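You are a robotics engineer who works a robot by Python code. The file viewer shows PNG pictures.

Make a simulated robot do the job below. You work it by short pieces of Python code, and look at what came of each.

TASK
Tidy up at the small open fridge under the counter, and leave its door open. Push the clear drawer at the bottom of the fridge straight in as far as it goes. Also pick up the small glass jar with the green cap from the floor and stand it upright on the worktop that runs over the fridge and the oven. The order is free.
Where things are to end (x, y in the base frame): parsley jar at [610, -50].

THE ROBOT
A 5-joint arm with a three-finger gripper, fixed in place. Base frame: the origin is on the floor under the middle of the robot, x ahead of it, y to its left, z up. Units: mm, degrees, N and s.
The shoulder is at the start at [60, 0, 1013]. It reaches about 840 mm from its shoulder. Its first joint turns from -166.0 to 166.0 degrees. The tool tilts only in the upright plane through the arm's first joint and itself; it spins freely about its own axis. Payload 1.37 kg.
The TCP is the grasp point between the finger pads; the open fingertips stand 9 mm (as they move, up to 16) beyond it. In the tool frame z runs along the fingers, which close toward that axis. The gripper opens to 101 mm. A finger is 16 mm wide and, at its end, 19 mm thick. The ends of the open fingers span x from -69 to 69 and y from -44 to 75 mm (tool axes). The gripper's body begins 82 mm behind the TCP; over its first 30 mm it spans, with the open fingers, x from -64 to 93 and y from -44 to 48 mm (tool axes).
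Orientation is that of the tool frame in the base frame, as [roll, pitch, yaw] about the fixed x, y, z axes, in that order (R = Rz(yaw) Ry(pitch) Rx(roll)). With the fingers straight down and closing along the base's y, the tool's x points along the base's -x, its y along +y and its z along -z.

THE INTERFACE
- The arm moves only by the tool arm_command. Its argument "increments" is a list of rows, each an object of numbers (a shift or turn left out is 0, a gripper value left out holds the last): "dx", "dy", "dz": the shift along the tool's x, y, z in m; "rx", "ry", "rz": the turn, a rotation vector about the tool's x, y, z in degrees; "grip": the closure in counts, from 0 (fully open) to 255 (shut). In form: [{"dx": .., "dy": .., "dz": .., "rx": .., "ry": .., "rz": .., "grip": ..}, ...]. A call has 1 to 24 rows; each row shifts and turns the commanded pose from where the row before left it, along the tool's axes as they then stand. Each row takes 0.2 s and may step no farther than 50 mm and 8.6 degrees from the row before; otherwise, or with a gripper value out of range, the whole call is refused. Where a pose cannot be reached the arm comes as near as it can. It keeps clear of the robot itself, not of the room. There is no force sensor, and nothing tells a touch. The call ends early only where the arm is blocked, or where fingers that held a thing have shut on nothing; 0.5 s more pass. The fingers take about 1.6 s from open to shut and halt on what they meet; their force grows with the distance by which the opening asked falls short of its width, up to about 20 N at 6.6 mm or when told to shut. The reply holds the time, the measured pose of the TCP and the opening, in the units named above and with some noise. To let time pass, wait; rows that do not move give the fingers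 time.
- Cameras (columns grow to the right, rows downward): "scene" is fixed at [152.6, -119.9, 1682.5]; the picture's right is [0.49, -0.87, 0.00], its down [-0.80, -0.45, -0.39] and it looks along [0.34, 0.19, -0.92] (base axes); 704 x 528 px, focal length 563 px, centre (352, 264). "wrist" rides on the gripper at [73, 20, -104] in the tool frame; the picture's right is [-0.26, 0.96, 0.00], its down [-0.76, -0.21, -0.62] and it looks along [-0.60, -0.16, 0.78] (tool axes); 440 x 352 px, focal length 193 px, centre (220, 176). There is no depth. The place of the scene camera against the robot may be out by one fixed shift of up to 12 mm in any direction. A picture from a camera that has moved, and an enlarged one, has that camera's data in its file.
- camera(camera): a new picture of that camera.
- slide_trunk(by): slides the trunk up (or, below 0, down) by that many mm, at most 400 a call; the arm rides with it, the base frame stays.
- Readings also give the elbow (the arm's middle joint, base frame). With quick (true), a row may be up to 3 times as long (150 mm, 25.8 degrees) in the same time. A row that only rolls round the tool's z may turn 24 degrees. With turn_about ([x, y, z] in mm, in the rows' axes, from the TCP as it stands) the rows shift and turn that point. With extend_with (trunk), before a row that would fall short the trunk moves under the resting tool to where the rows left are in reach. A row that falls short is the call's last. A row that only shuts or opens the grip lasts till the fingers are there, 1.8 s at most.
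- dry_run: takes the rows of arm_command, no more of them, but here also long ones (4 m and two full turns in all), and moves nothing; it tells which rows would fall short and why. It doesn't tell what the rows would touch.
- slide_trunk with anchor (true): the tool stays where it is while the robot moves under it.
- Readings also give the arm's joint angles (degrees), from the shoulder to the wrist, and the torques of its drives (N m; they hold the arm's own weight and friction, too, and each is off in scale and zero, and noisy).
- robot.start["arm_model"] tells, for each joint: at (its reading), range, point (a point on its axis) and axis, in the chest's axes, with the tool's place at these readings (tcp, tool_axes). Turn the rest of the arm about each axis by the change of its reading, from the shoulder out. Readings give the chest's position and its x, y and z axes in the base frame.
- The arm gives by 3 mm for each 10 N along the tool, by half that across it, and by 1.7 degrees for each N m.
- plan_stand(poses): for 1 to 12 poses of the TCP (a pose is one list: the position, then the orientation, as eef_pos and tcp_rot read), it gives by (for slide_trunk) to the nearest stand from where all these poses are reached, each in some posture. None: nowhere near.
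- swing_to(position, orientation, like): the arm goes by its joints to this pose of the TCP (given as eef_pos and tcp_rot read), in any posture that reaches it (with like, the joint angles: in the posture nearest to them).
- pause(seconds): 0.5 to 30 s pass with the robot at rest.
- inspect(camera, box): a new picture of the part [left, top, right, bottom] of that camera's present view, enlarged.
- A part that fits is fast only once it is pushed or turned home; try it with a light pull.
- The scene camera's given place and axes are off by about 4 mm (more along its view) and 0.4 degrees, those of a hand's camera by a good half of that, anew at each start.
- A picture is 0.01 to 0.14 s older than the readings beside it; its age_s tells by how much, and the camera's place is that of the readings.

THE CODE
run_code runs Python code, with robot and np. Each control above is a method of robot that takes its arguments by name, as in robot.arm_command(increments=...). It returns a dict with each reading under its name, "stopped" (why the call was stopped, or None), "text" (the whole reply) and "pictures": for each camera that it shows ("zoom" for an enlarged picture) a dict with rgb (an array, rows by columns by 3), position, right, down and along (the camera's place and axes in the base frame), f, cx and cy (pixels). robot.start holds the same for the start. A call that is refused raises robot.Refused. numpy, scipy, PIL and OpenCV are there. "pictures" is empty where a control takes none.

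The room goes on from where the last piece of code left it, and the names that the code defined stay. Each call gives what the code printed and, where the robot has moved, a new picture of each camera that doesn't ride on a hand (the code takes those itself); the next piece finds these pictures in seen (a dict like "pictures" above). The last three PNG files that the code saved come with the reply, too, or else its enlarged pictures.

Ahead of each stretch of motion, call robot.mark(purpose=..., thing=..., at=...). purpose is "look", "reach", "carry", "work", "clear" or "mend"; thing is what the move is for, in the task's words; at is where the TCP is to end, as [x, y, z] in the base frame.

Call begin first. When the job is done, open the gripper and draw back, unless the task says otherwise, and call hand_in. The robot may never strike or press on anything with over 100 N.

Request:
begin()

```text
The code runs in /workdir/runs/start0.
time_s: 0.0
eef_pos: [384.3, 202.1, 1216.3]
tcp_rot: [-179.9, 0.0, -180.0]
gripper_width: 98.5
joint angles: [-31.7, 21.4, 0.0, 44.9, 0.0, 113.7, 31.7]
joint torques: [-0.89, -10.8, 0.26, -4.5, -0.17, 0.05, -0.01]
elbow: [190.8, 80.2, 1316.8]
trunk travel left (down, up): [-412.0, 178.0]
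chest position: [0.7, 1.0, 1011.9]
chest axes: [[1.0, -0.0002, 0.0003], [0.0002, 1.0, -0.0012], [-0.0003, 0.0012, 1.0]]
at 0 s; pictures: scene
```

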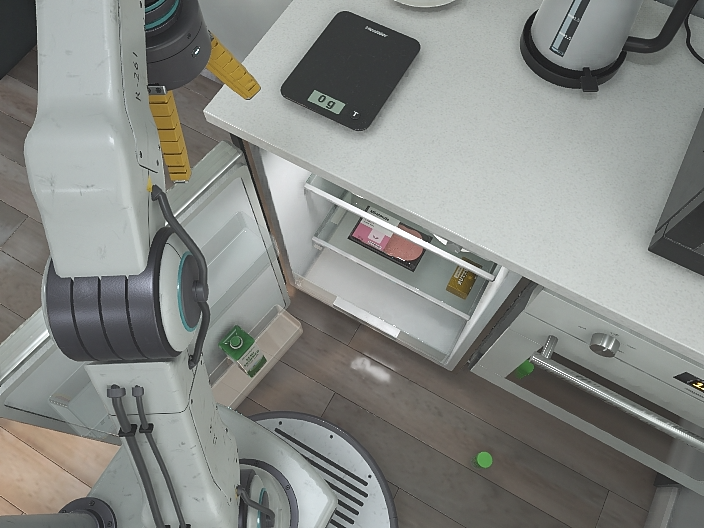

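```python
import json
s=robot.start
for k,v in s.items():
    if k=='pictures':
        for c,p in v.items(): print(c,{a:b for a,b in p.items() if a!='rgb'})
    else: print(k,v)
from PIL import Image
def save(p,name,sc=1):
    im=Image.fromarray(np.asarray(p['rgb']).astype('uint8'))
    if sc!=1: im=im.resize((int(im.width*sc),int(im.height*sc)),Image.LANCZOS)
    im.save(name)
r=robot.inspect(camera='scene',box=[440,420,530,490]);z1=r['pictures']['zoom'];save(z1,'a.png')
r=robot.inspect(camera='scene',box=[260,190,520,400]);z2=r['pictures']['zoom'];save(z2,'b.png')
print({a:b for a,b in z1.items() if a!='rgb'}, z1['rgb'].shape)
r=robot.camera(camera='wrist');w0=r['pictures']['wrist'];save(w0,'c.png',2)
print({a:b for a,b in w0.items() if a!='rgb'})
```

```text
stopped None
text time_s: 0.0
eef_pos: [384.3, 202.1, 1216.3]
tcp_rot: [-179.9, 0.0, -180.0]
gripper_width: 98.5
joint angles: [-31.7, 21.4, 0.0, 44.9, 0.0, 113.7, 31.7]
joint torques: [-0.89, -10.8, 0.26, -4.5, -0.17, 0.05, -0.01]
elbow: [190.8, 80.2, 1316.8]
trunk travel left (down, up): [-412.0, 178.0]
chest position: [0.7, 1.0, 1011.9]
chest axes: [[1.0, -0.0002, 0.0003], [0.0002, 1.0, -0.0012], [-0.0003, 0.0012, 1.0]]
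time_s 0.0
eef_pos [384.3, 202.1, 1216.3]
tcp_rot [-179.9, 0.0, -180.0]
gripper_width 98.5
joint angles [-31.7, 21.4, 0.0, 44.9, 0.0, 113.7, 31.7]
joint torques [-0.89, -10.8, 0.26, -4.5, -0.17, 0.05, -0.01]
elbow [190.8, 80.2, 1316.8]
trunk travel left (down, up) [-412.0, 178.0]
chest position [0.7, 1.0, 1011.9]
chest axes [[1.0, -0.0002, 0.0003], [0.0002, 1.0, -0.0012], [-0.0003, 0.0012, 1.0]]
scene {'position': array([ 152.6, -119.9, 1682.5]), 'right': array([ 0.4897, -0.8719,  0.    ]), 'down': array([-0.803 , -0.451 , -0.3897]), 'along': array([ 0.3398,  0.1908, -0.9209]), 'f': 562.6, 'cx': 352.0, 'cy': 264.0, 'age_s': 0.041}
wrist {'position': array([ 312. ,  221.4, 1322.2]), 'right': array([ 2.646e-01,  9.644e-01, -3.000e-04]), 'down': array([ 0.7548, -0.2069,  0.6224]), 'along': array([ 0.6001, -0.1649, -0.7827]), 'f': 192.9, 'cx': 220.0, 'cy': 176.0, 'age_s': 0.026}
arm_model {'at': [-31.72, 21.37, 0.0, 44.95, 0.0, 113.67, 31.73], 'range': [[-164.0, 164.0], [-84.0, 118.0], [0.0, 0.0], [2.0, 147.0], [0.0, 0.0], [-115.0, 115.0], [-172.0, 172.0]], 'point': [[60.2, -1.0, -156.3], [60.3, -1.2, 0.1], [91.7, 18.1, 94.4], [192.8, 80.3, 301.9], [246.5, 113.4, 367.8], [385.9, 199.5, 439.8], [385.9, 199.6, 369.8]], 'axis': [[-0.0003, 0.0012, -1.0], [-0.5258, 0.8506, 0.0012], [0.0, 0.0, 0.0], [-0.5258, 0.8506, 0.0012], [0.0, 0.0, 0.0], [-0.5258, 0.8506, 0.0012], [-0.0002, 0.0013, -1.0]], 'slides': [False, False, False, False, False, False, False], 'tcp': [385.9, 199.8, 204.9], 'tool_axes': [[-1.0, 0.0001, 0.0002], [0.0001, 1.0, 0.0013], [-0.0002, 0.0013, -1.0]]}
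{'position': array([ 152.6, -119.9, 1682.5]), 'right': array([ 0.4897, -0.8719,  0.    ]), 'down': array([-0.803 , -0.451 , -0.3897]), 'along': array([ 0.3398,  0.1908, -0.9209]), 'f': 4243.9, 'cx': -651.2, 'cy': -1176.7, 'age_s': 0.041} (528, 704, 3)
{'position': array([ 312. ,  221.4, 1322.2]), 'right': array([ 2.646e-01,  9.644e-01, -3.000e-04]), 'down': array([ 0.7548, -0.2069,  0.6224]), 'along': array([ 0.6001, -0.1649, -0.7827]), 'f': 192.9, 'cx': 220.0, 'cy': 176.0, 'age_s': 0.026}
at 0 s; pictures: a.png, b.png, c.png
```

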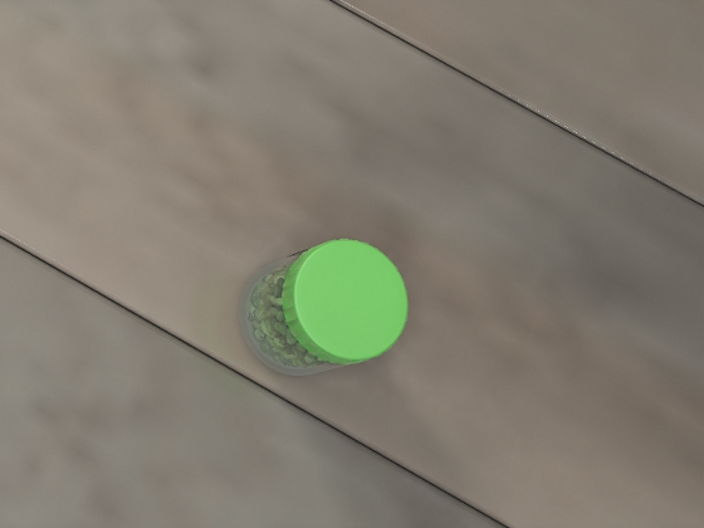

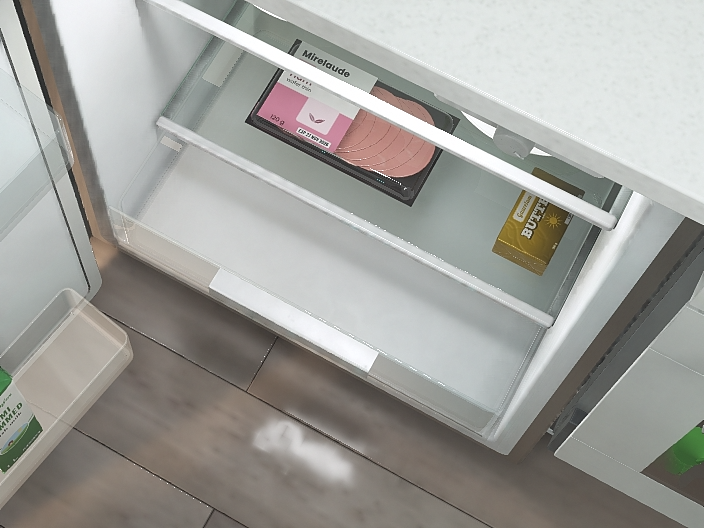

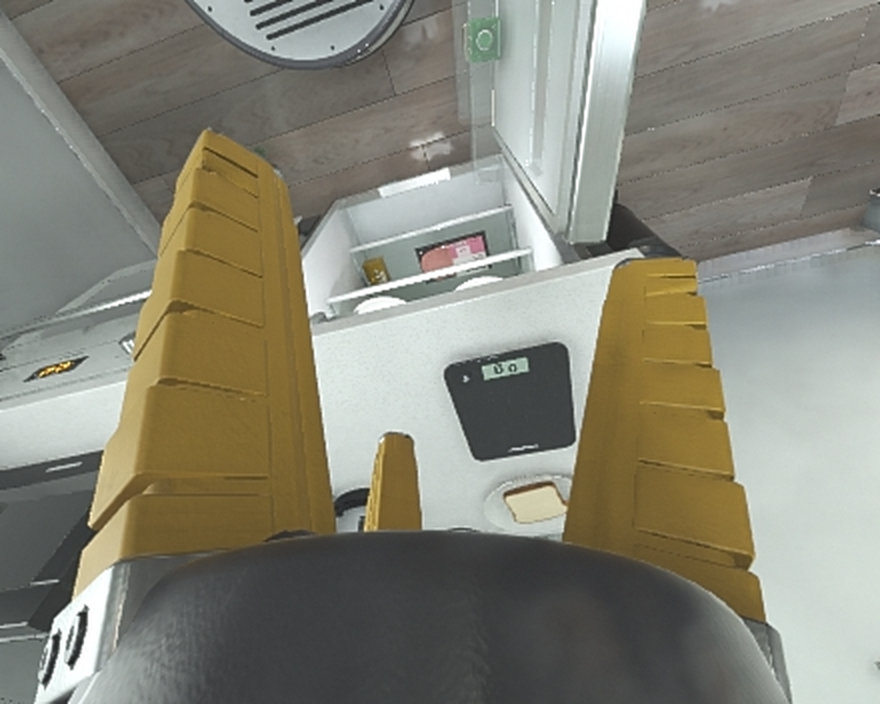

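```python
def ray(p,u,v):
    d=np.array(p['along'])+np.array(p['right'])*(u-p['cx'])/p['f']+np.array(p['down'])*(v-p['cy'])/p['f']
    return np.array(p['position'],float),d/np.linalg.norm(d)
def onz(p,u,v,z,ax=2):
    o,d=ray(p,u,v);return o+d*(z-o[ax])/d[ax]
def proj(p,X):
    d=np.array(X,float)-p['position'];z=d@p['along']
    return np.array([p['cx']+p['f']*(d@p['right'])/z,p['cy']+p['f']*(d@p['down'])/z])
def tri(*obs):
    A=np.zeros((3,3));b=np.zeros(3);rs=[ray(*o) for o in obs]
    for o,d in rs:
        M=np.eye(3)-np.outer(d,d);A+=M;b+=M@o
    X=np.linalg.solve(A,b)
    return X.round(1),[round(float(np.linalg.norm(np.cross(X-o,d))),1) for o,d in rs]
def zoom(cam,box,name):
    p=robot.inspect(camera=cam,box=box)['pictures']['zoom'];save(p,name);return p
s0=s['pictures']['scene']
wa=zoom('wrist',[140,60,290,180],'a.png');save(wa,'a.png',2)
wb=zoom('wrist',[210,100,350,260],'b.png');save(wb,'b.png',2)
sa=zoom('scene',[170,0,440,200],'c.png')
print(wa['rgb'].shape,wb['rgb'].shape)
```

```text
(352, 440, 3) (352, 440, 3)
at 0 s; pictures: a.png, b.png, c.png
```

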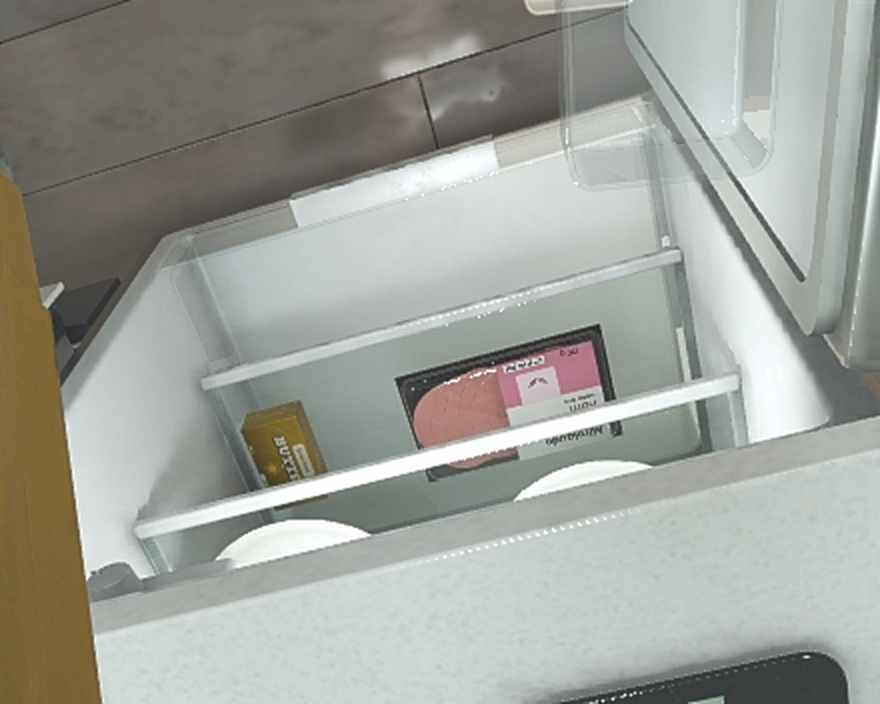

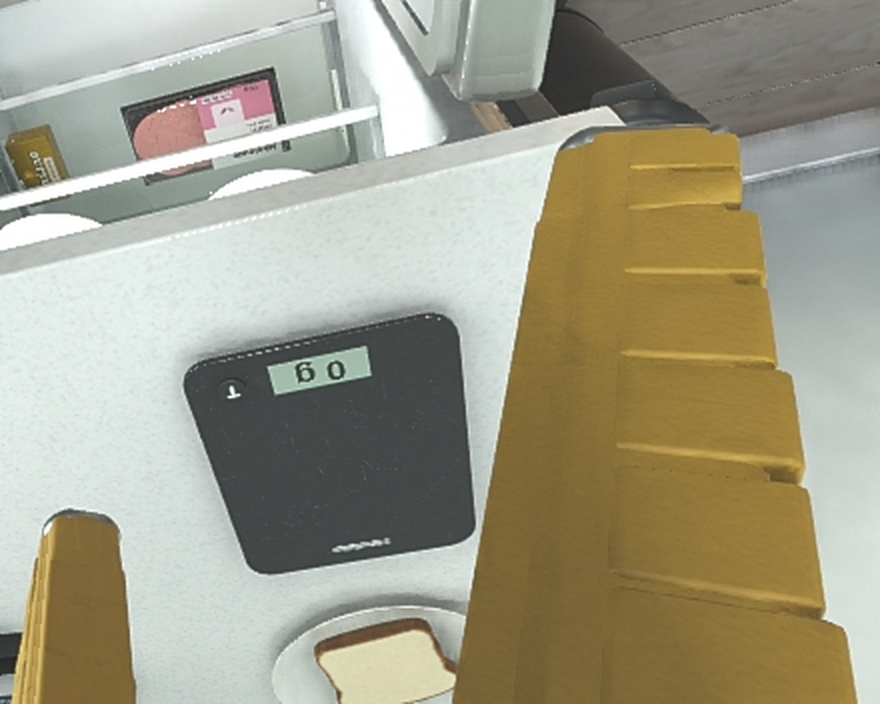

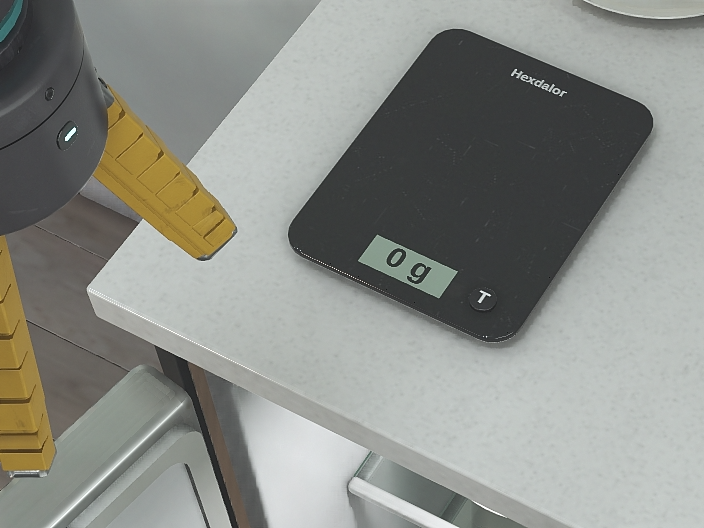

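```python
def W(p,u,v,k=2): return (p,u/k,v/k)
for n,a,b in [('h FL',(z2,209,287),W(wa,493,141)),('h BL',(z2,220,267),W(wa,499,168)),('h FR',(z2,369,372),W(wa,290,200)),('h BR',(z2,378,351),W(wa,297,226)),
 ('shelf1 L',(z2,158,122),W(wa,681,254)),('shelf1 R',(z2,552,322),W(wa,203,383)),('shelf2 R',(z2,615,223),W(wa,137,528)),('shelf2 L',(sa,350,485),W(wa,739,380)),
 ('ham FL',(z2,245,120),W(wa,600,324)),('ham FR',(z2,411,207),W(wa,395,377)),
 ('plank T',(z2,247,391),W(wa,419,73)),
 ('top corner bottom',(sa,97,316),W(wb,609,106)),
 ('disp',(sa,358,261),W(wb,365,346)),('disp',(sa,376,235),W(wb,371,376)),('disp',(sa,458,271),W(wb,276,396)),('disp',(sa,440,298),W(wb,267,364)),('T',(sa,484,297),W(wb,233,391)),
 ]:
    print(n,tri(a,b))
for z in (0,80,90,100,110): print(z,onz(z1,351,300,z),onz(z1,296,318,z))
print(onz(z1,294,300,90),onz(z1,409,300,90),onz(z1,345,239,90),onz(z1,357,361,90))
sb=zoom('scene',[0,120,320,450],'a.png');save(sb,'a.png',1.5)
wc=zoom('wrist',[200,0,350,130],'b.png');save(wc,'b.png',2)
sc=zoom('scene',[430,260,704,528],'c.png');save(sc,'c.png',1.5)
```

```text
h FL (array([567.4, 173.4, 201.9]), [0.4, 0.4])
h BL (array([590.4, 173.1, 209.6]), [1.3, 1.3])
h FR (array([567.6, -25. , 201.6]), [1.2, 1.2])
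h BR (array([588.1, -23.6, 217.3]), [1.5, 1.5])
shelf1 L (array([710.8, 323.5, 209.6]), [0.4, 0.4])
shelf1 R (array([ 709.3, -172.8,  217.5]), [1.1, 1.1])
shelf2 R (array([ 708.2, -172.7,  510.3]), [1.9, 1.9])
shelf2 L (array([709.2, 324.4, 506.4]), [0.8, 0.8])
ham FL (array([755.1, 234.3, 221.9]), [1.4, 1.4])
ham FR (array([754.5,  20.5, 218.7]), [0.6, 0.6])
plank T (array([5.301e+02, 1.065e+02, 5.000e-01]), [1.5, 1.5])
top corner bottom (array([565.3, 403.6, 870. ]), [0.1, 0.1])
disp (array([651.5, 245.2, 929.4]), [0.0, 0.0])
disp (array([674.3, 245.4, 931. ]), [0.5, 0.5])
disp (array([676., 186., 930.]), [0.6, 0.6])
disp (array([652.7, 185.9, 927.3]), [0.7, 0.7])
T (array([665.4, 161.2, 930.5]), [0.2, 0.2])
0 [ 432.93594163 -393.86018139    0.        ] [ 416.99164805 -378.50695057    0.        ]
80 [ 419.60644664 -380.8338429    80.        ] [ 404.42027697 -366.21063197   80.        ]
90 [ 417.94025976 -379.20555059   90.        ] [ 402.84885558 -364.67359215   90.        ]
100 [ 416.27407289 -377.57725828  100.        ] [ 401.2774342  -363.13655232  100.        ]
110 [ 414.60788602 -375.94896597  110.        ] [ 399.70601281 -361.5995125   110.        ]
[ 408.02623422 -361.55384777   90.        ] [ 428.02821558 -397.1669324    90.        ] [ 435.79577883 -368.89633324   90.        ] [ 400.27307606 -389.406029     90.        ]
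at 0 s; pictures: a.png, b.png, c.png
```

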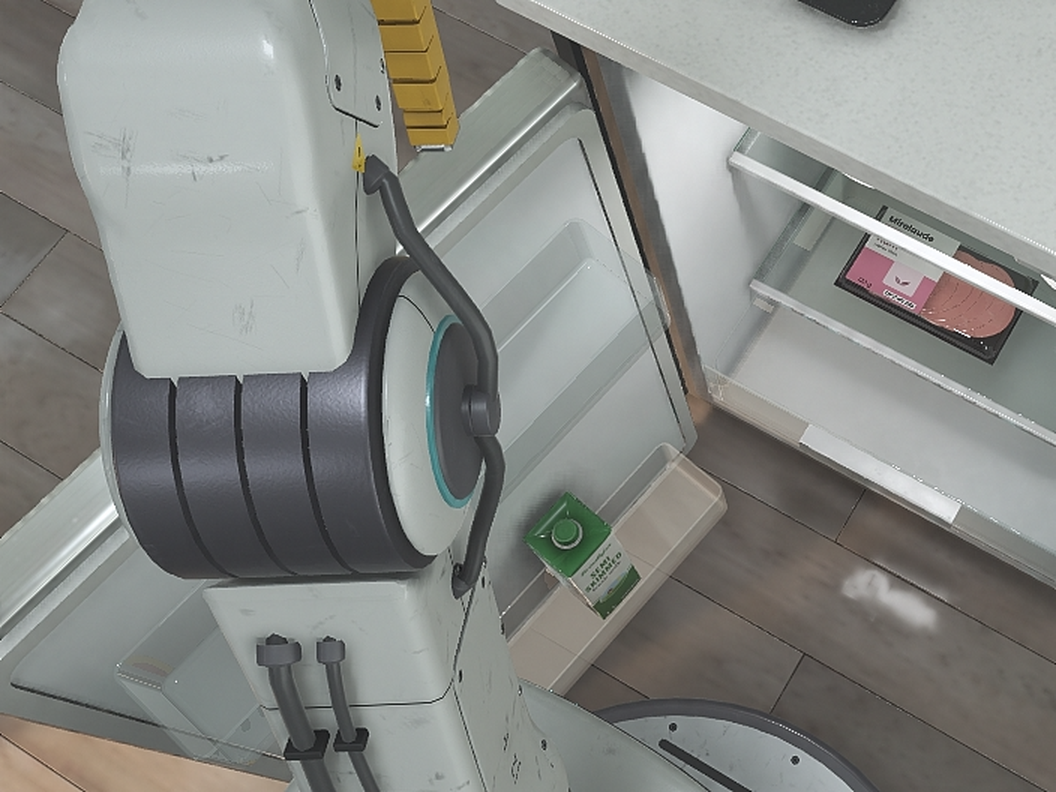

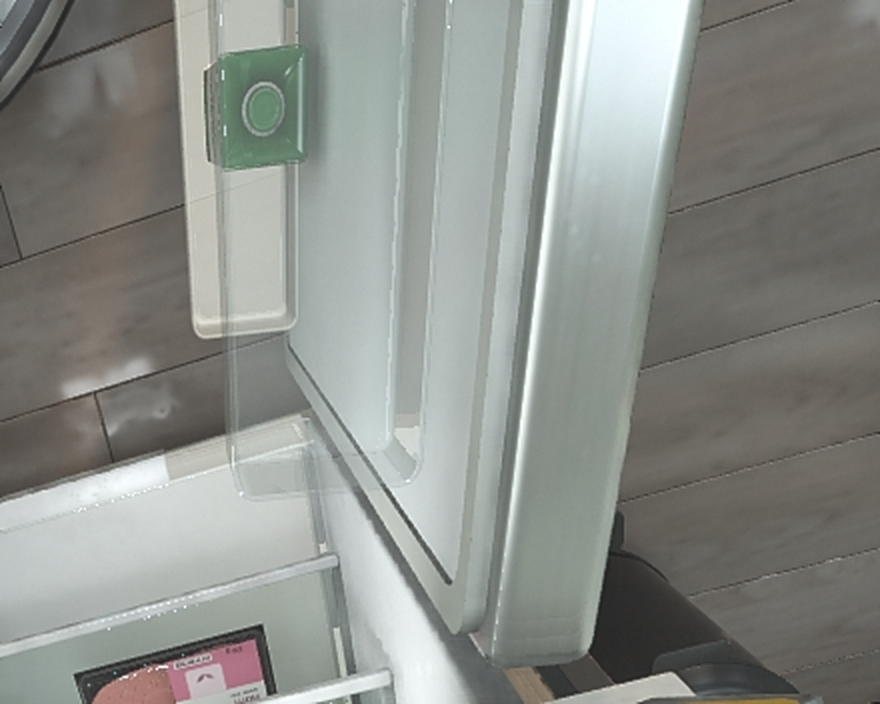

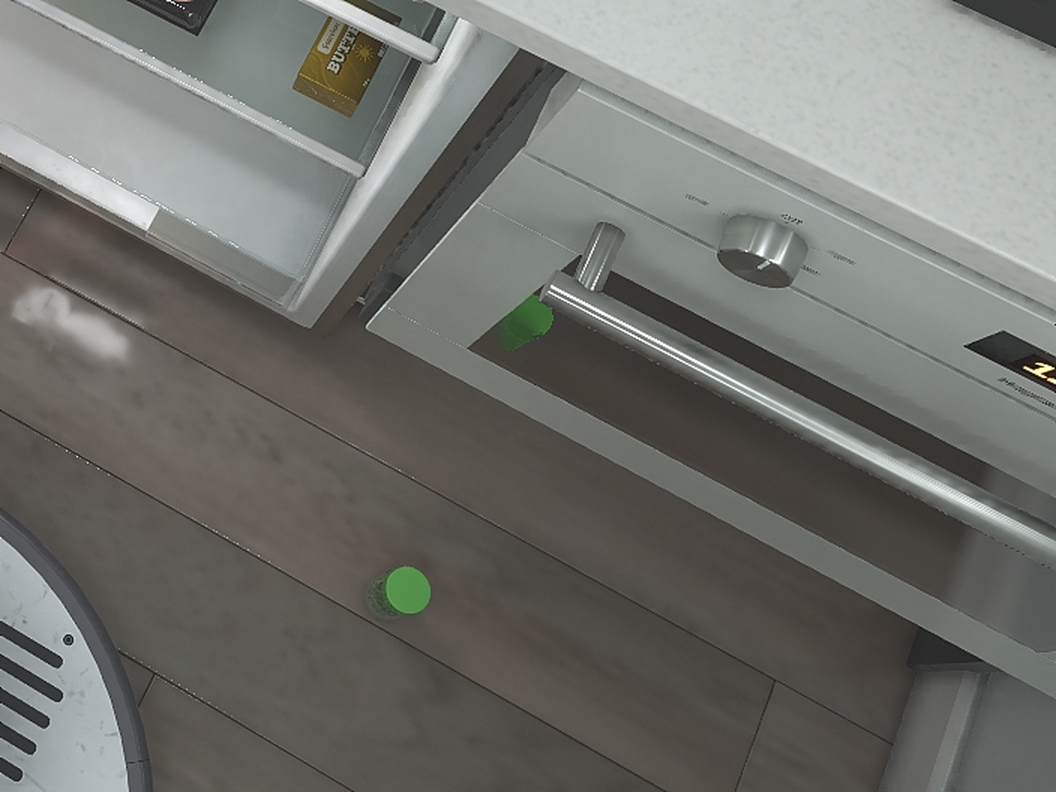

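```python
sd=zoom('scene',[380,300,490,382],'a.png');save(sd,'a.png',1.5)
se=zoom('scene',[280,230,390,330],'b.png');save(se,'b.png',1.5)
wd=zoom('wrist',[160,75,235,135],'c.png');save(wd,'c.png',2)
from scipy.spatial.transform import Rotation as Rot
def Rtool(pos,lean,spin=0):
    az=np.degrees(np.arctan2(pos[1]-0,pos[0]-60.5))
    R0=np.array([[-1,0,0],[0,1,0],[0,0,-1.]])
    return Rot.from_euler('z',az,degrees=True).as_matrix()@Rot.from_euler('y',-lean,degrees=True).as_matrix()@R0@Rot.from_euler('z',spin,degrees=True).as_matrix()
def rpy(R): return Rot.from_matrix(R).as_euler('xyz',degrees=True)
def pose(pos,lean,spin=0): return [float(x) for x in list(pos)+list(rpy(Rtool(pos,lean,spin)))]
for lean in (0,3,6):
  for z in (50,60,70):
    print(lean,z,robot.plan_stand(poses=[pose([418,-379,z],lean)])['text'])
print(onz(sa,87,289,565.3,0))
```

```text
0 50 by: None
0 60 by: None
0 70 by: None
3 50 by: None
3 60 by: None
3 70 by: None
6 50 by: None
6 60 by: None
6 70 by: None
[565.3        403.24405178 898.78527604]
at 0 s; pictures: scene, a.png, b.png, c.png
```

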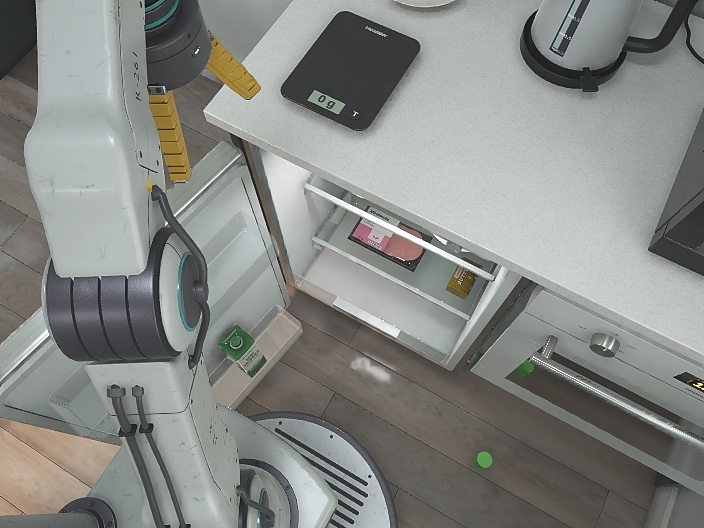

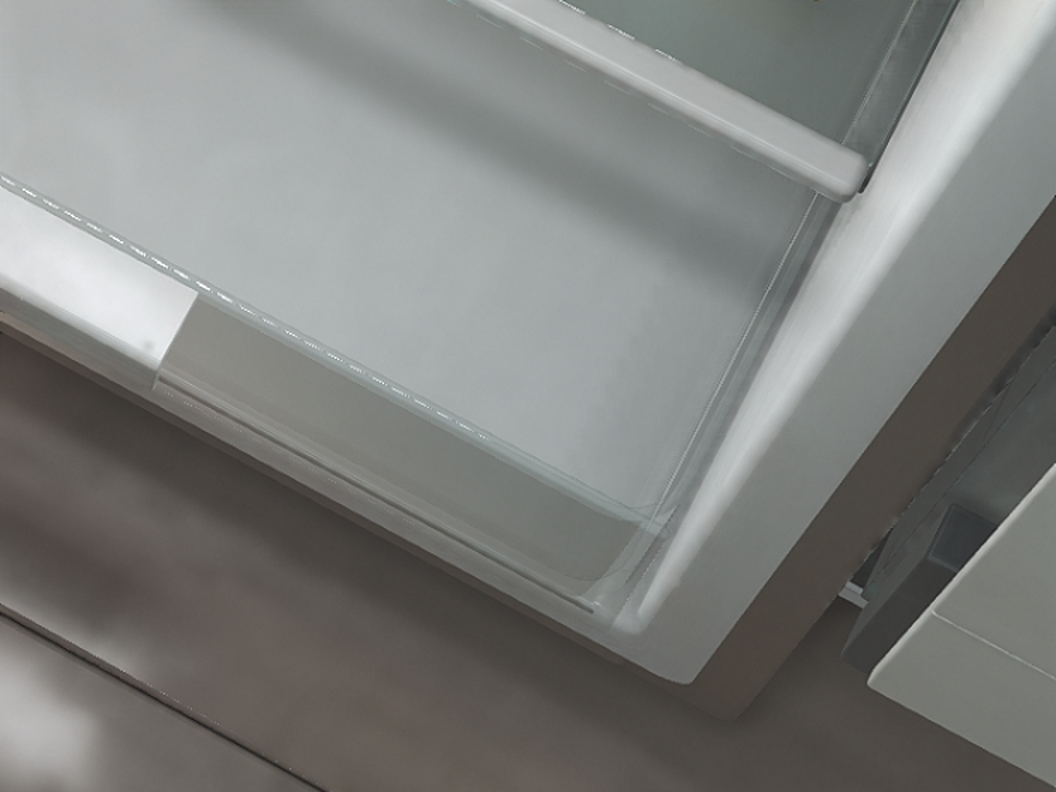

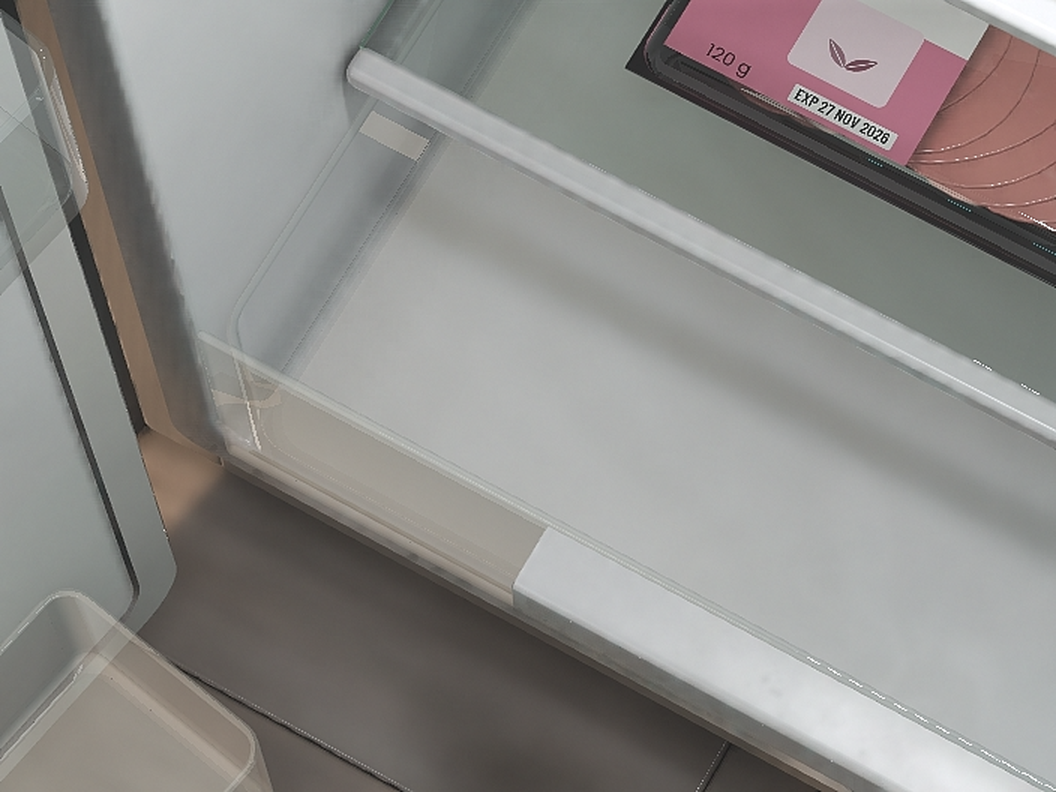

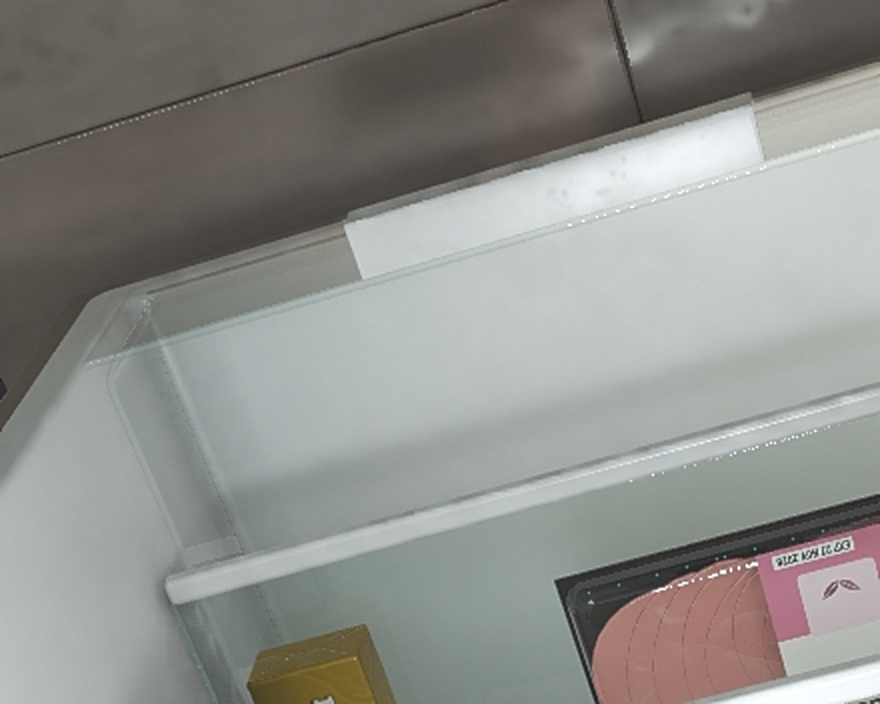

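```python
S=lambda p,u,v:(p,u/1.5,v/1.5)
print('top FR',tri(S(sd,162,360),W(wd,346,222)),'top BR',tri(S(sd,198,292),W(wd,362,279)),'bot FR',tri(S(sd,152,392),W(wd,348,212)))
print('top FL',tri(S(se,513,584),W(wd,753,106)),'top BL',tri(S(se,547,527),W(wd,764,160)),'bot FL',tri(S(se,513,607),W(wd,751,94)))
print('panel TR',tri(S(sd,668,538),W(wd,88,364)),'shelf R',tri(S(sd,852,185),W(wd,167,588)),'fridge BR',tri(S(sd,690,684),W(wd,92,295)))
for lean in (8,10,12,14,16,18,20,25,30,40,50,60):
    print(lean,[robot.plan_stand(poses=[pose([418,-379,z],lean)])['text'] for z in (45,55,65,75,85)])
for lean in (30,45,60,75,90):
    print(lean,[robot.plan_stand(poses=[pose([x,74,z],lean) for x in (520,600,700)])['text'] for z in (130,190)])
```

```text
top FR (array([567.7, -24.3, 203.2]), [2.4, 2.4]) top BR (array([591. , -24.7, 208.1]), [0.4, 0.4]) bot FR (array([565.7, -25.3, 184.3]), [0.2, 0.2])
top FL (array([568.1, 174.1, 201.7]), [0.8, 0.8]) top BL (array([590.9, 173.4, 206.1]), [0.8, 0.8]) bot FL (array([567. , 173.8, 181.3]), [0.2, 0.2])
panel TR (array([ 595.3, -171.1,  198.7]), [0.0, 0.0]) shelf R (array([ 704.4, -171.9,  224.1]), [0.1, 0.1]) fridge BR (array([ 597.1, -200.6,   64. ]), [1.2, 1.2])
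8 ['by: None', 'by: None', 'by: None', 'by: None', 'by: -400.0']
10 ['by: None', 'by: None', 'by: None', 'by: -400.0', 'by: -400.0']
12 ['by: None', 'by: None', 'by: -400.0', 'by: -400.0', 'by: -400.0']
14 ['by: None', 'by: -400.0', 'by: -400.0', 'by: -400.0', 'by: -400.0']
16 ['by: -400.0', 'by: -400.0', 'by: -400.0', 'by: -400.0', 'by: -400.0']
18 ['by: -400.0', 'by: -400.0', 'by: -400.0', 'by: -400.0', 'by: -400.0']
20 ['by: -400.0', 'by: -400.0', 'by: -400.0', 'by: -400.0', 'by: -400.0']
25 ['by: -400.0', 'by: -400.0', 'by: -400.0', 'by: -400.0', 'by: -400.0']
30 ['by: -400.0', 'by: -400.0', 'by: -400.0', 'by: -400.0', 'by: -400.0']
40 ['by: -400.0', 'by: -400.0', 'by: -400.0', 'by: -400.0', 'by: -400.0']
50 ['by: -400.0', 'by: -400.0', 'by: -400.0', 'by: -400.0', 'by: -400.0']
60 ['by: -400.0', 'by: -400.0', 'by: -400.0', 'by: -400.0', 'by: -400.0']
30 ['by: None', 'by: -400.0']
45 ['by: -400.0', 'by: -400.0']
60 ['by: None', 'by: -400.0']
75 ['by: None', 'by: None']
code5:8: UserWarning: Gimbal lock detected. Setting third angle to zero since it is not possible to uniquely determine all angles.
  print(lean,[robot.plan_stand(poses=[pose([x,74,z],lean) for x in (520,600,700)])['text'] for z in (130,190)])
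90 ['by: None', 'by: None']
at 0 s; pictures: scene
```

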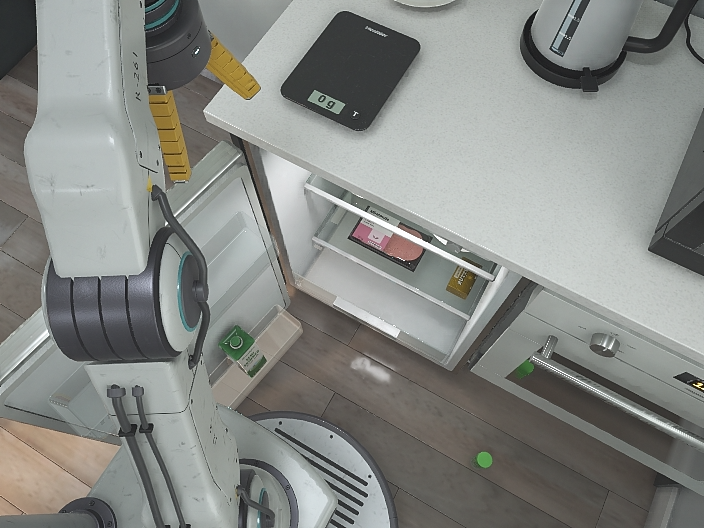

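```python
print('door top',tri(S(sb,585,80),W(wc,497,660)),tri(S(sb,537,48),W(wc,588,657)))
print('gasket',tri(S(sb,581,140),W(wc,450,583)))
print('upper bin',tri(S(sb,655,275),W(wc,242,497)),tri(S(sb,575,220),W(wc,418,480)))
print('lower bin',tri(S(sb,722,485),W(wc,200,338)))
print('milk cap',tri(S(sb,567,530),W(wc,264,108)))
for z in (600,650,700): print(z,onz(*W(wc,242,497),z).round(),onz(*W(wc,215,0),z).round(),onz(*S(sb,215,750),z).round())
print(onz(*W(wc,570,0),850).round(),onz(*S(sb,0,650),850).round())
# oven
for x in (570,580,590): print('oven',onz(*S(sc,367,327),x,0).round(),onz(*S(sc,610,235),x,0).round())
for z in (680,700,720): print('handle',onz(*S(sc,552,290),z).round(),onz(*S(sc,1050,555),z).round())
for z in (150,200,250,300): print('base',[onz(s0,u,v,z).round() for u,v in ((280,412),(350,435),(397,520))])
```

```text
door top (array([564.8, 337.8, 818.1]), [0.9, 0.9]) (array([563.9, 375.9, 836.3]), [0.7, 0.7])
gasket (array([528.8, 322.6, 795.3]), [1.1, 1.1])
upper bin (array([475.8, 230.6, 746.1]), [2.2, 2.2]) (array([500. , 326.5, 712.1]), [0.0, 0.0])
lower bin (array([483.7, 231.1, 175.6]), [1.9, 1.9])
milk cap (array([329.7, 308.7, 333.2]), [2.4, 2.4])
600 [515. 233. 600.] [274. 270. 600.] [ 18. 363. 600.]
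650 [501. 233. 650.] [277. 267. 650.] [ 24. 340. 650.]
700 [486. 232. 700.] [280. 263. 700.] [ 30. 318. 700.]
[319. 368. 850.] [ 31. 404. 850.]
oven [ 570. -233.  256.] [ 570. -306.  685.]
oven [ 580. -236.  222.] [ 580. -310.  661.]
oven [ 590. -238.  188.] [ 590. -315.  637.]
handle [ 522. -288.  680.] [ 518. -597.  680.]
handle [ 515. -285.  700.] [ 511. -587.  700.]
handle [ 507. -282.  720.] [ 503. -578.  720.]
base [array([251., 155., 150.]), array([291., -36., 150.]), array([ 172., -237.,  150.])]
base [array([248., 146., 200.]), array([287., -39., 200.]), array([ 171., -234.,  200.])]
base [array([245., 137., 250.]), array([282., -42., 250.]), array([ 170., -230.,  250.])]
base [array([242., 128., 300.]), array([278., -44., 300.]), array([ 170., -226.,  300.])]
at 0 s; pictures: none, as the robot has not moved
```

```python
from scipy.interpolate import PchipInterpolator
last=robot.start
def Rof(r): return Rot.from_euler('xyz',r['tcp_rot'],degrees=True).as_matrix()
def state(r):
    p=np.array(r['eef_pos'],float);R=Rof(r)
    az=np.arctan2(p[1],p[0]-60.5);e=np.array([np.cos(az),np.sin(az),0])
    lean=np.degrees(np.arctan2(R[:,2]@e,-R[2,2]))
    M=Rtool(p,lean,0).T@R
    return np.r_[p,lean,np.degrees(np.arctan2(M[1,0],M[0,0]))]
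def plan(way,step=45,astep=7.5,grip=None,r=None,ease=True):
    r=r or last
    Q=np.array([state(r)]+[np.array(w,float) for w in way])
    d=np.maximum(np.linalg.norm(np.diff(Q[:,:3],axis=0),axis=1),np.abs(np.diff(Q[:,3:],axis=0)).max(1)*5)
    t=np.r_[0,np.cumsum(d)];f=PchipInterpolator(t,Q);tt=np.linspace(0,t[-1],400);q=f(tt)
    Rs=Rot.from_matrix([Rtool(a[:3],a[3],a[4]) for a in q])
    c=np.r_[0,np.cumsum(np.maximum(np.linalg.norm(np.diff(q[:,:3],axis=0),axis=1)/step,np.degrees((Rs[:-1].inv()*Rs[1:]).magnitude())/astep))]
    n=1
    while True:
        w=np.array([min(1,(i+1)/2.5,(n-i)/2.5) if ease else 1 for i in range(n)])
        if w.sum()>=c[-1]: break
        n+=1
    qs=f(np.interp(np.cumsum(w)/w.sum()*c[-1],c,tt))
    p=np.array(r['eef_pos'],float);R=Rof(r);rows=[]
    for i,a in enumerate(qs):
        R2=Rtool(a[:3],a[3],a[4]);dp=R.T@(a[:3]-p)/1000;rv=Rot.from_matrix(R.T@R2).as_rotvec(degrees=True)
        row=dict(zip(('dx','dy','dz','rx','ry','rz'),map(float,np.r_[dp,rv])))
        g=grip(i,n) if callable(grip) else grip
        if g is not None: row['grip']=int(g)
        rows.append(row);p=a[:3];R=R2
    return rows,qs
def go(rows,**k):
    global last
    last=robot.arm_command(increments=rows,**k);print(last['text']);print('state',state(last).round(1));return last
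print(state(last))
rows,qs=plan([[425,85,1000,18,30],[490,66,630,55,30]],grip=255)
print(len(rows));print(qs.round())
print(robot.dry_run(increments=rows)['text'])
print(robot.plan_stand(poses=[pose([490,66,230],55,30),pose([530,74,183],55,30),pose([680,74,183],55,30)])['text'])
```

```text
[ 3.84300000e+02  2.02100000e+02  1.21630000e+03 -5.29481136e-02
  3.19703889e+01]
16
[[3.870e+02 1.920e+02 1.203e+03 1.000e+00 3.200e+01]
 [3.920e+02 1.710e+02 1.175e+03 3.000e+00 3.100e+01]
 [3.990e+02 1.450e+02 1.140e+03 6.000e+00 3.100e+01]
 [4.060e+02 1.220e+02 1.104e+03 9.000e+00 3.100e+01]
 [4.130e+02 1.030e+02 1.065e+03 1.200e+01 3.000e+01]
 [4.200e+02 8.900e+01 1.025e+03 1.600e+01 3.000e+01]
 [4.280e+02 8.300e+01 9.820e+02 2.000e+01 3.000e+01]
 [4.360e+02 7.900e+01 9.390e+02 2.400e+01 3.000e+01]
 [4.440e+02 7.600e+01 8.960e+02 2.800e+01 3.000e+01]
 [4.510e+02 7.300e+01 8.540e+02 3.200e+01 3.000e+01]
 [4.590e+02 7.000e+01 8.110e+02 3.600e+01 3.000e+01]
 [4.660e+02 6.900e+01 7.680e+02 4.000e+01 3.000e+01]
 [4.740e+02 6.700e+01 7.250e+02 4.500e+01 3.000e+01]
 [4.810e+02 6.600e+01 6.820e+02 4.900e+01 3.000e+01]
 [4.870e+02 6.600e+01 6.470e+02 5.300e+01 3.000e+01]
 [4.900e+02 6.600e+01 6.300e+02 5.500e+01 3.000e+01]]
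every row is in reach
by: -400.0
at 0 s; pictures: scene
```

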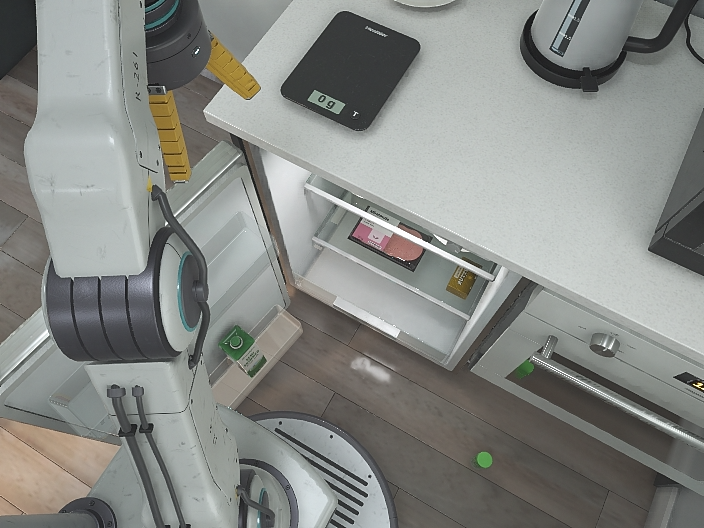

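```python
np.set_printoptions(suppress=True)
robot.mark(purpose='reach',thing='clear drawer',at=[490,66,230])
go(rows)
w1=robot.camera(camera='wrist')['pictures']['wrist'];save(w1,'a.png',2)
```

```text
time_s: 3.7
eef_pos: [493.2, 67.3, 632.9]
tcp_rot: [144.2, 45.3, 143.3]
gripper_width: 0.0
joint angles: [-8.8, 83.5, 0.0, 124.8, 0.0, -83.6, 30.1]
joint torques: [-1.25, -14.16, 0.08, 0.88, -0.17, -1.46, 0.02]
elbow: [395.3, 52.5, 1015.0]
joints allow a turn about the tool's z of: [140.0, -200.0]
trunk travel left (down, up): [-412.0, 178.0]
chest position: [1.1, 0.7, 1011.9]
chest axes: [[1.0, 0.0, -0.0001], [0.0, 1.0, -0.0009], [0.0001, 0.0009, 1.0]]
state [493.2  67.3 632.9  55.2  30.1]
at 4 s; pictures: scene, a.png
```

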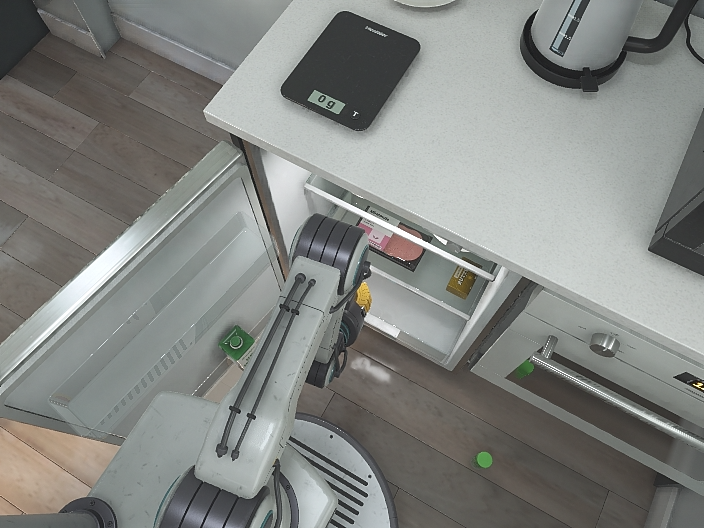

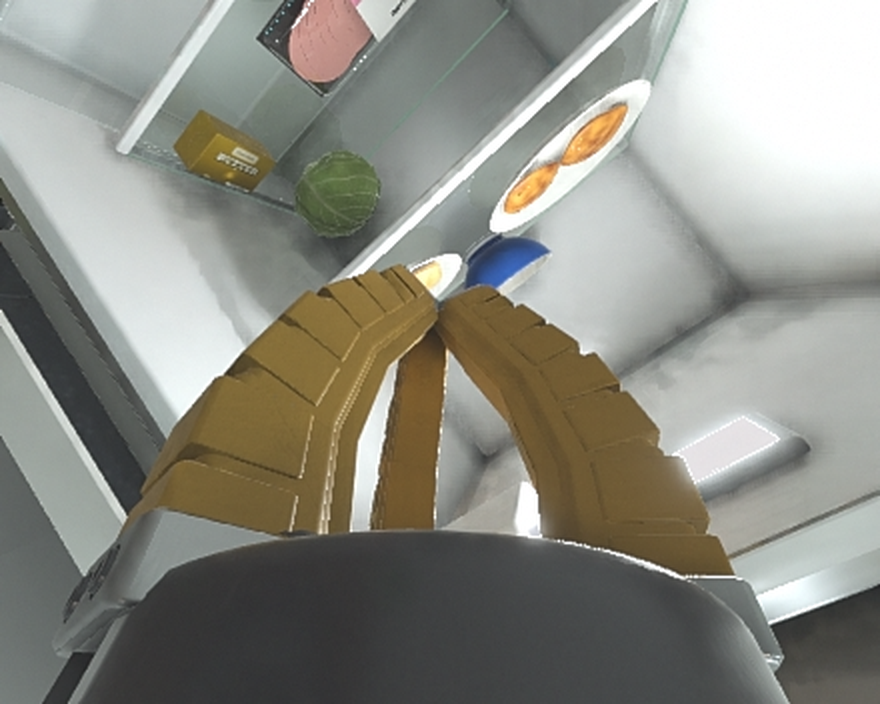

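```python
last=robot.slide_trunk(by=-400);print(last['text']);print(state(last).round(1))
w2=robot.camera(camera='wrist')['pictures']['wrist'];save(w2,'a.png',2)
print({a:b for a,b in w2.items() if a!='rgb'})
for X in ([567,-25,203],[567,-25,182],[567,174,203],[567,174,182],[591,-25,205],[705,-172,222]): print(X,(proj(w2,X)*2).round())
```

```text
time_s: 10.1
eef_pos: [494.4, 66.4, 234.3]
tcp_rot: [144.4, 45.3, 143.5]
gripper_width: 0.0
joint angles: [-8.7, 84.4, 0.0, 123.9, 0.0, -83.4, 30.0]
joint torques: [-0.73, -14.33, -0.05, 0.82, -0.2, -1.48, 0.01]
elbow: [396.8, 54.5, 616.7]
trunk travel left (down, up): [-12.0, 578.0]
chest position: [0.3, 1.4, 619.1]
chest axes: [[1.0, 0.0, -0.0001], [0.0, 1.0, -0.0009], [0.0001, 0.0009, 1.0]]
[494.4  66.4 234.3  55.1  29.9]
{'position': array([369.4, 101. , 250.3]), 'right': array([0.2957, 0.7582, 0.5812]), 'down': array([-0.1066, -0.5785,  0.8088]), 'along': array([ 0.9493, -0.3011, -0.0902]), 'f': 192.9, 'cx': 220.0, 'cy': 176.0, 'age_s': 0.027}
[567, -25, 203] [332. 375.]
[567, -25, 182] [312. 346.]
[567, 174, 203] [636. 121.]
[567, 174, 182] [606.  86.]
[591, -25, 205] [354. 371.]
[705, -172, 222] [321. 447.]
at 10 s; pictures: scene, a.png
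```

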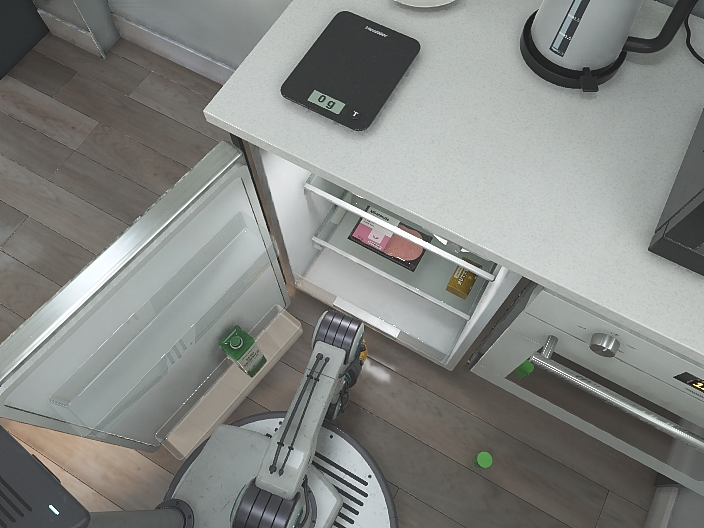

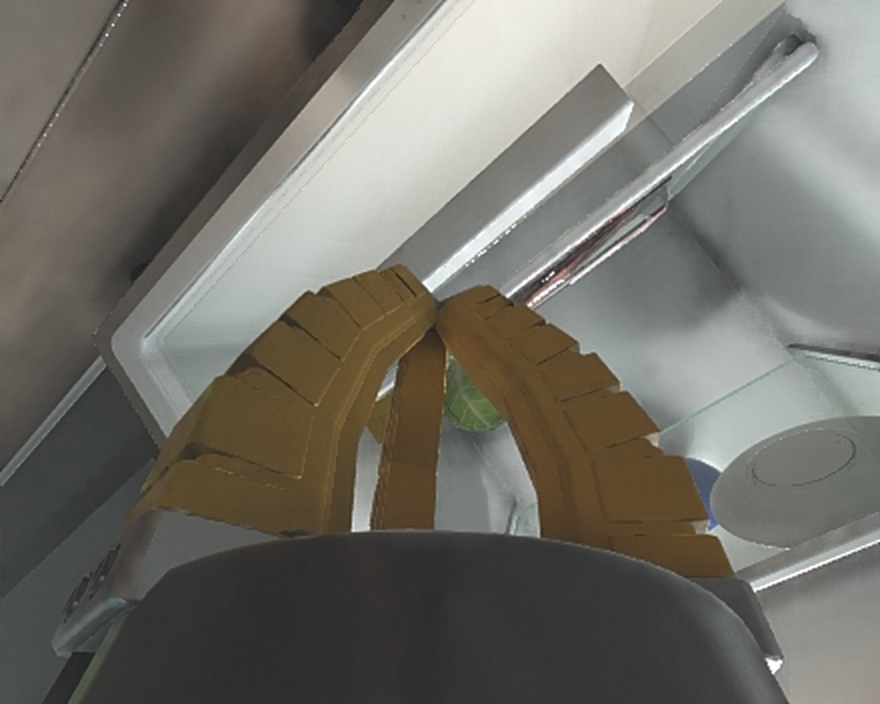

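```python
print('top FL',tri(S(se,513,584),W(wd,753,106),W(w2,633,102)),tri(W(wd,753,106),W(w2,633,102)))
print('bot FL',tri(S(se,513,607),W(wd,751,94),W(w2,600,64)),tri(W(wd,751,94),W(w2,600,64)))
print('top BL',tri(S(se,547,527),W(wd,764,160),W(w2,625,132)),tri(W(wd,764,160),W(w2,625,132)))
print('shelf L',tri(W(wa,681,254),W(w2,812,46)),'shelf R',tri(W(wd,167,588),W(w1,123,151)))
print('tip',onz(*W(w2,438,303),66.8,1), 'tcp px',proj(w2,last['eef_pos'])*2)
R=Rof(last);P=np.array(last['eef_pos'])
for k in (0,5,10,15,20): print(k,proj(w2,P+R[:,2]*k)*2)
wz=zoom('wrist',[160,105,280,200],'a.png');save(wz,'a.png',2)
sz=zoom('scene',[310,285,420,385],'b.png');save(sz,'b.png',1.5)
print(proj(sz,P)*1.5,proj(sz,P+R[:,2]*10)*1.5)
```

```text
top FL (array([569.2, 175.8, 195.4]), [1.6, 1.8, 2.6]) (array([567.9, 175.9, 195.7]), [2.1, 2.1])
bot FL (array([568.6, 175.5, 172.6]), [0.9, 2.0, 2.4]) (array([567.7, 175.4, 172.9]), [2.1, 2.1])
top BL (array([592.8, 175. , 197.9]), [1.4, 1.9, 2.0]) (array([591.5, 174.8, 198.1]), [1.7, 1.7])
shelf L (array([710.2, 326.5, 206.7]), [3.4, 3.4]) shelf R (array([ 711.4, -177.6,  205.7]), [1.1, 1.1])
tip [511.38155902  66.8        221.36069034] tcp px [444.22552924 333.52723872]
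0 [444.22552924 333.52723872]
5 [444.1239132  325.15792685]
10 [444.02805455 317.26280604]
15 [443.93747747 309.80268621]
20 [443.85175716 302.74258004]
[439.93359923 451.28590069] [448.46816295 433.42389219]
at 10 s; pictures: a.png, b.png
```

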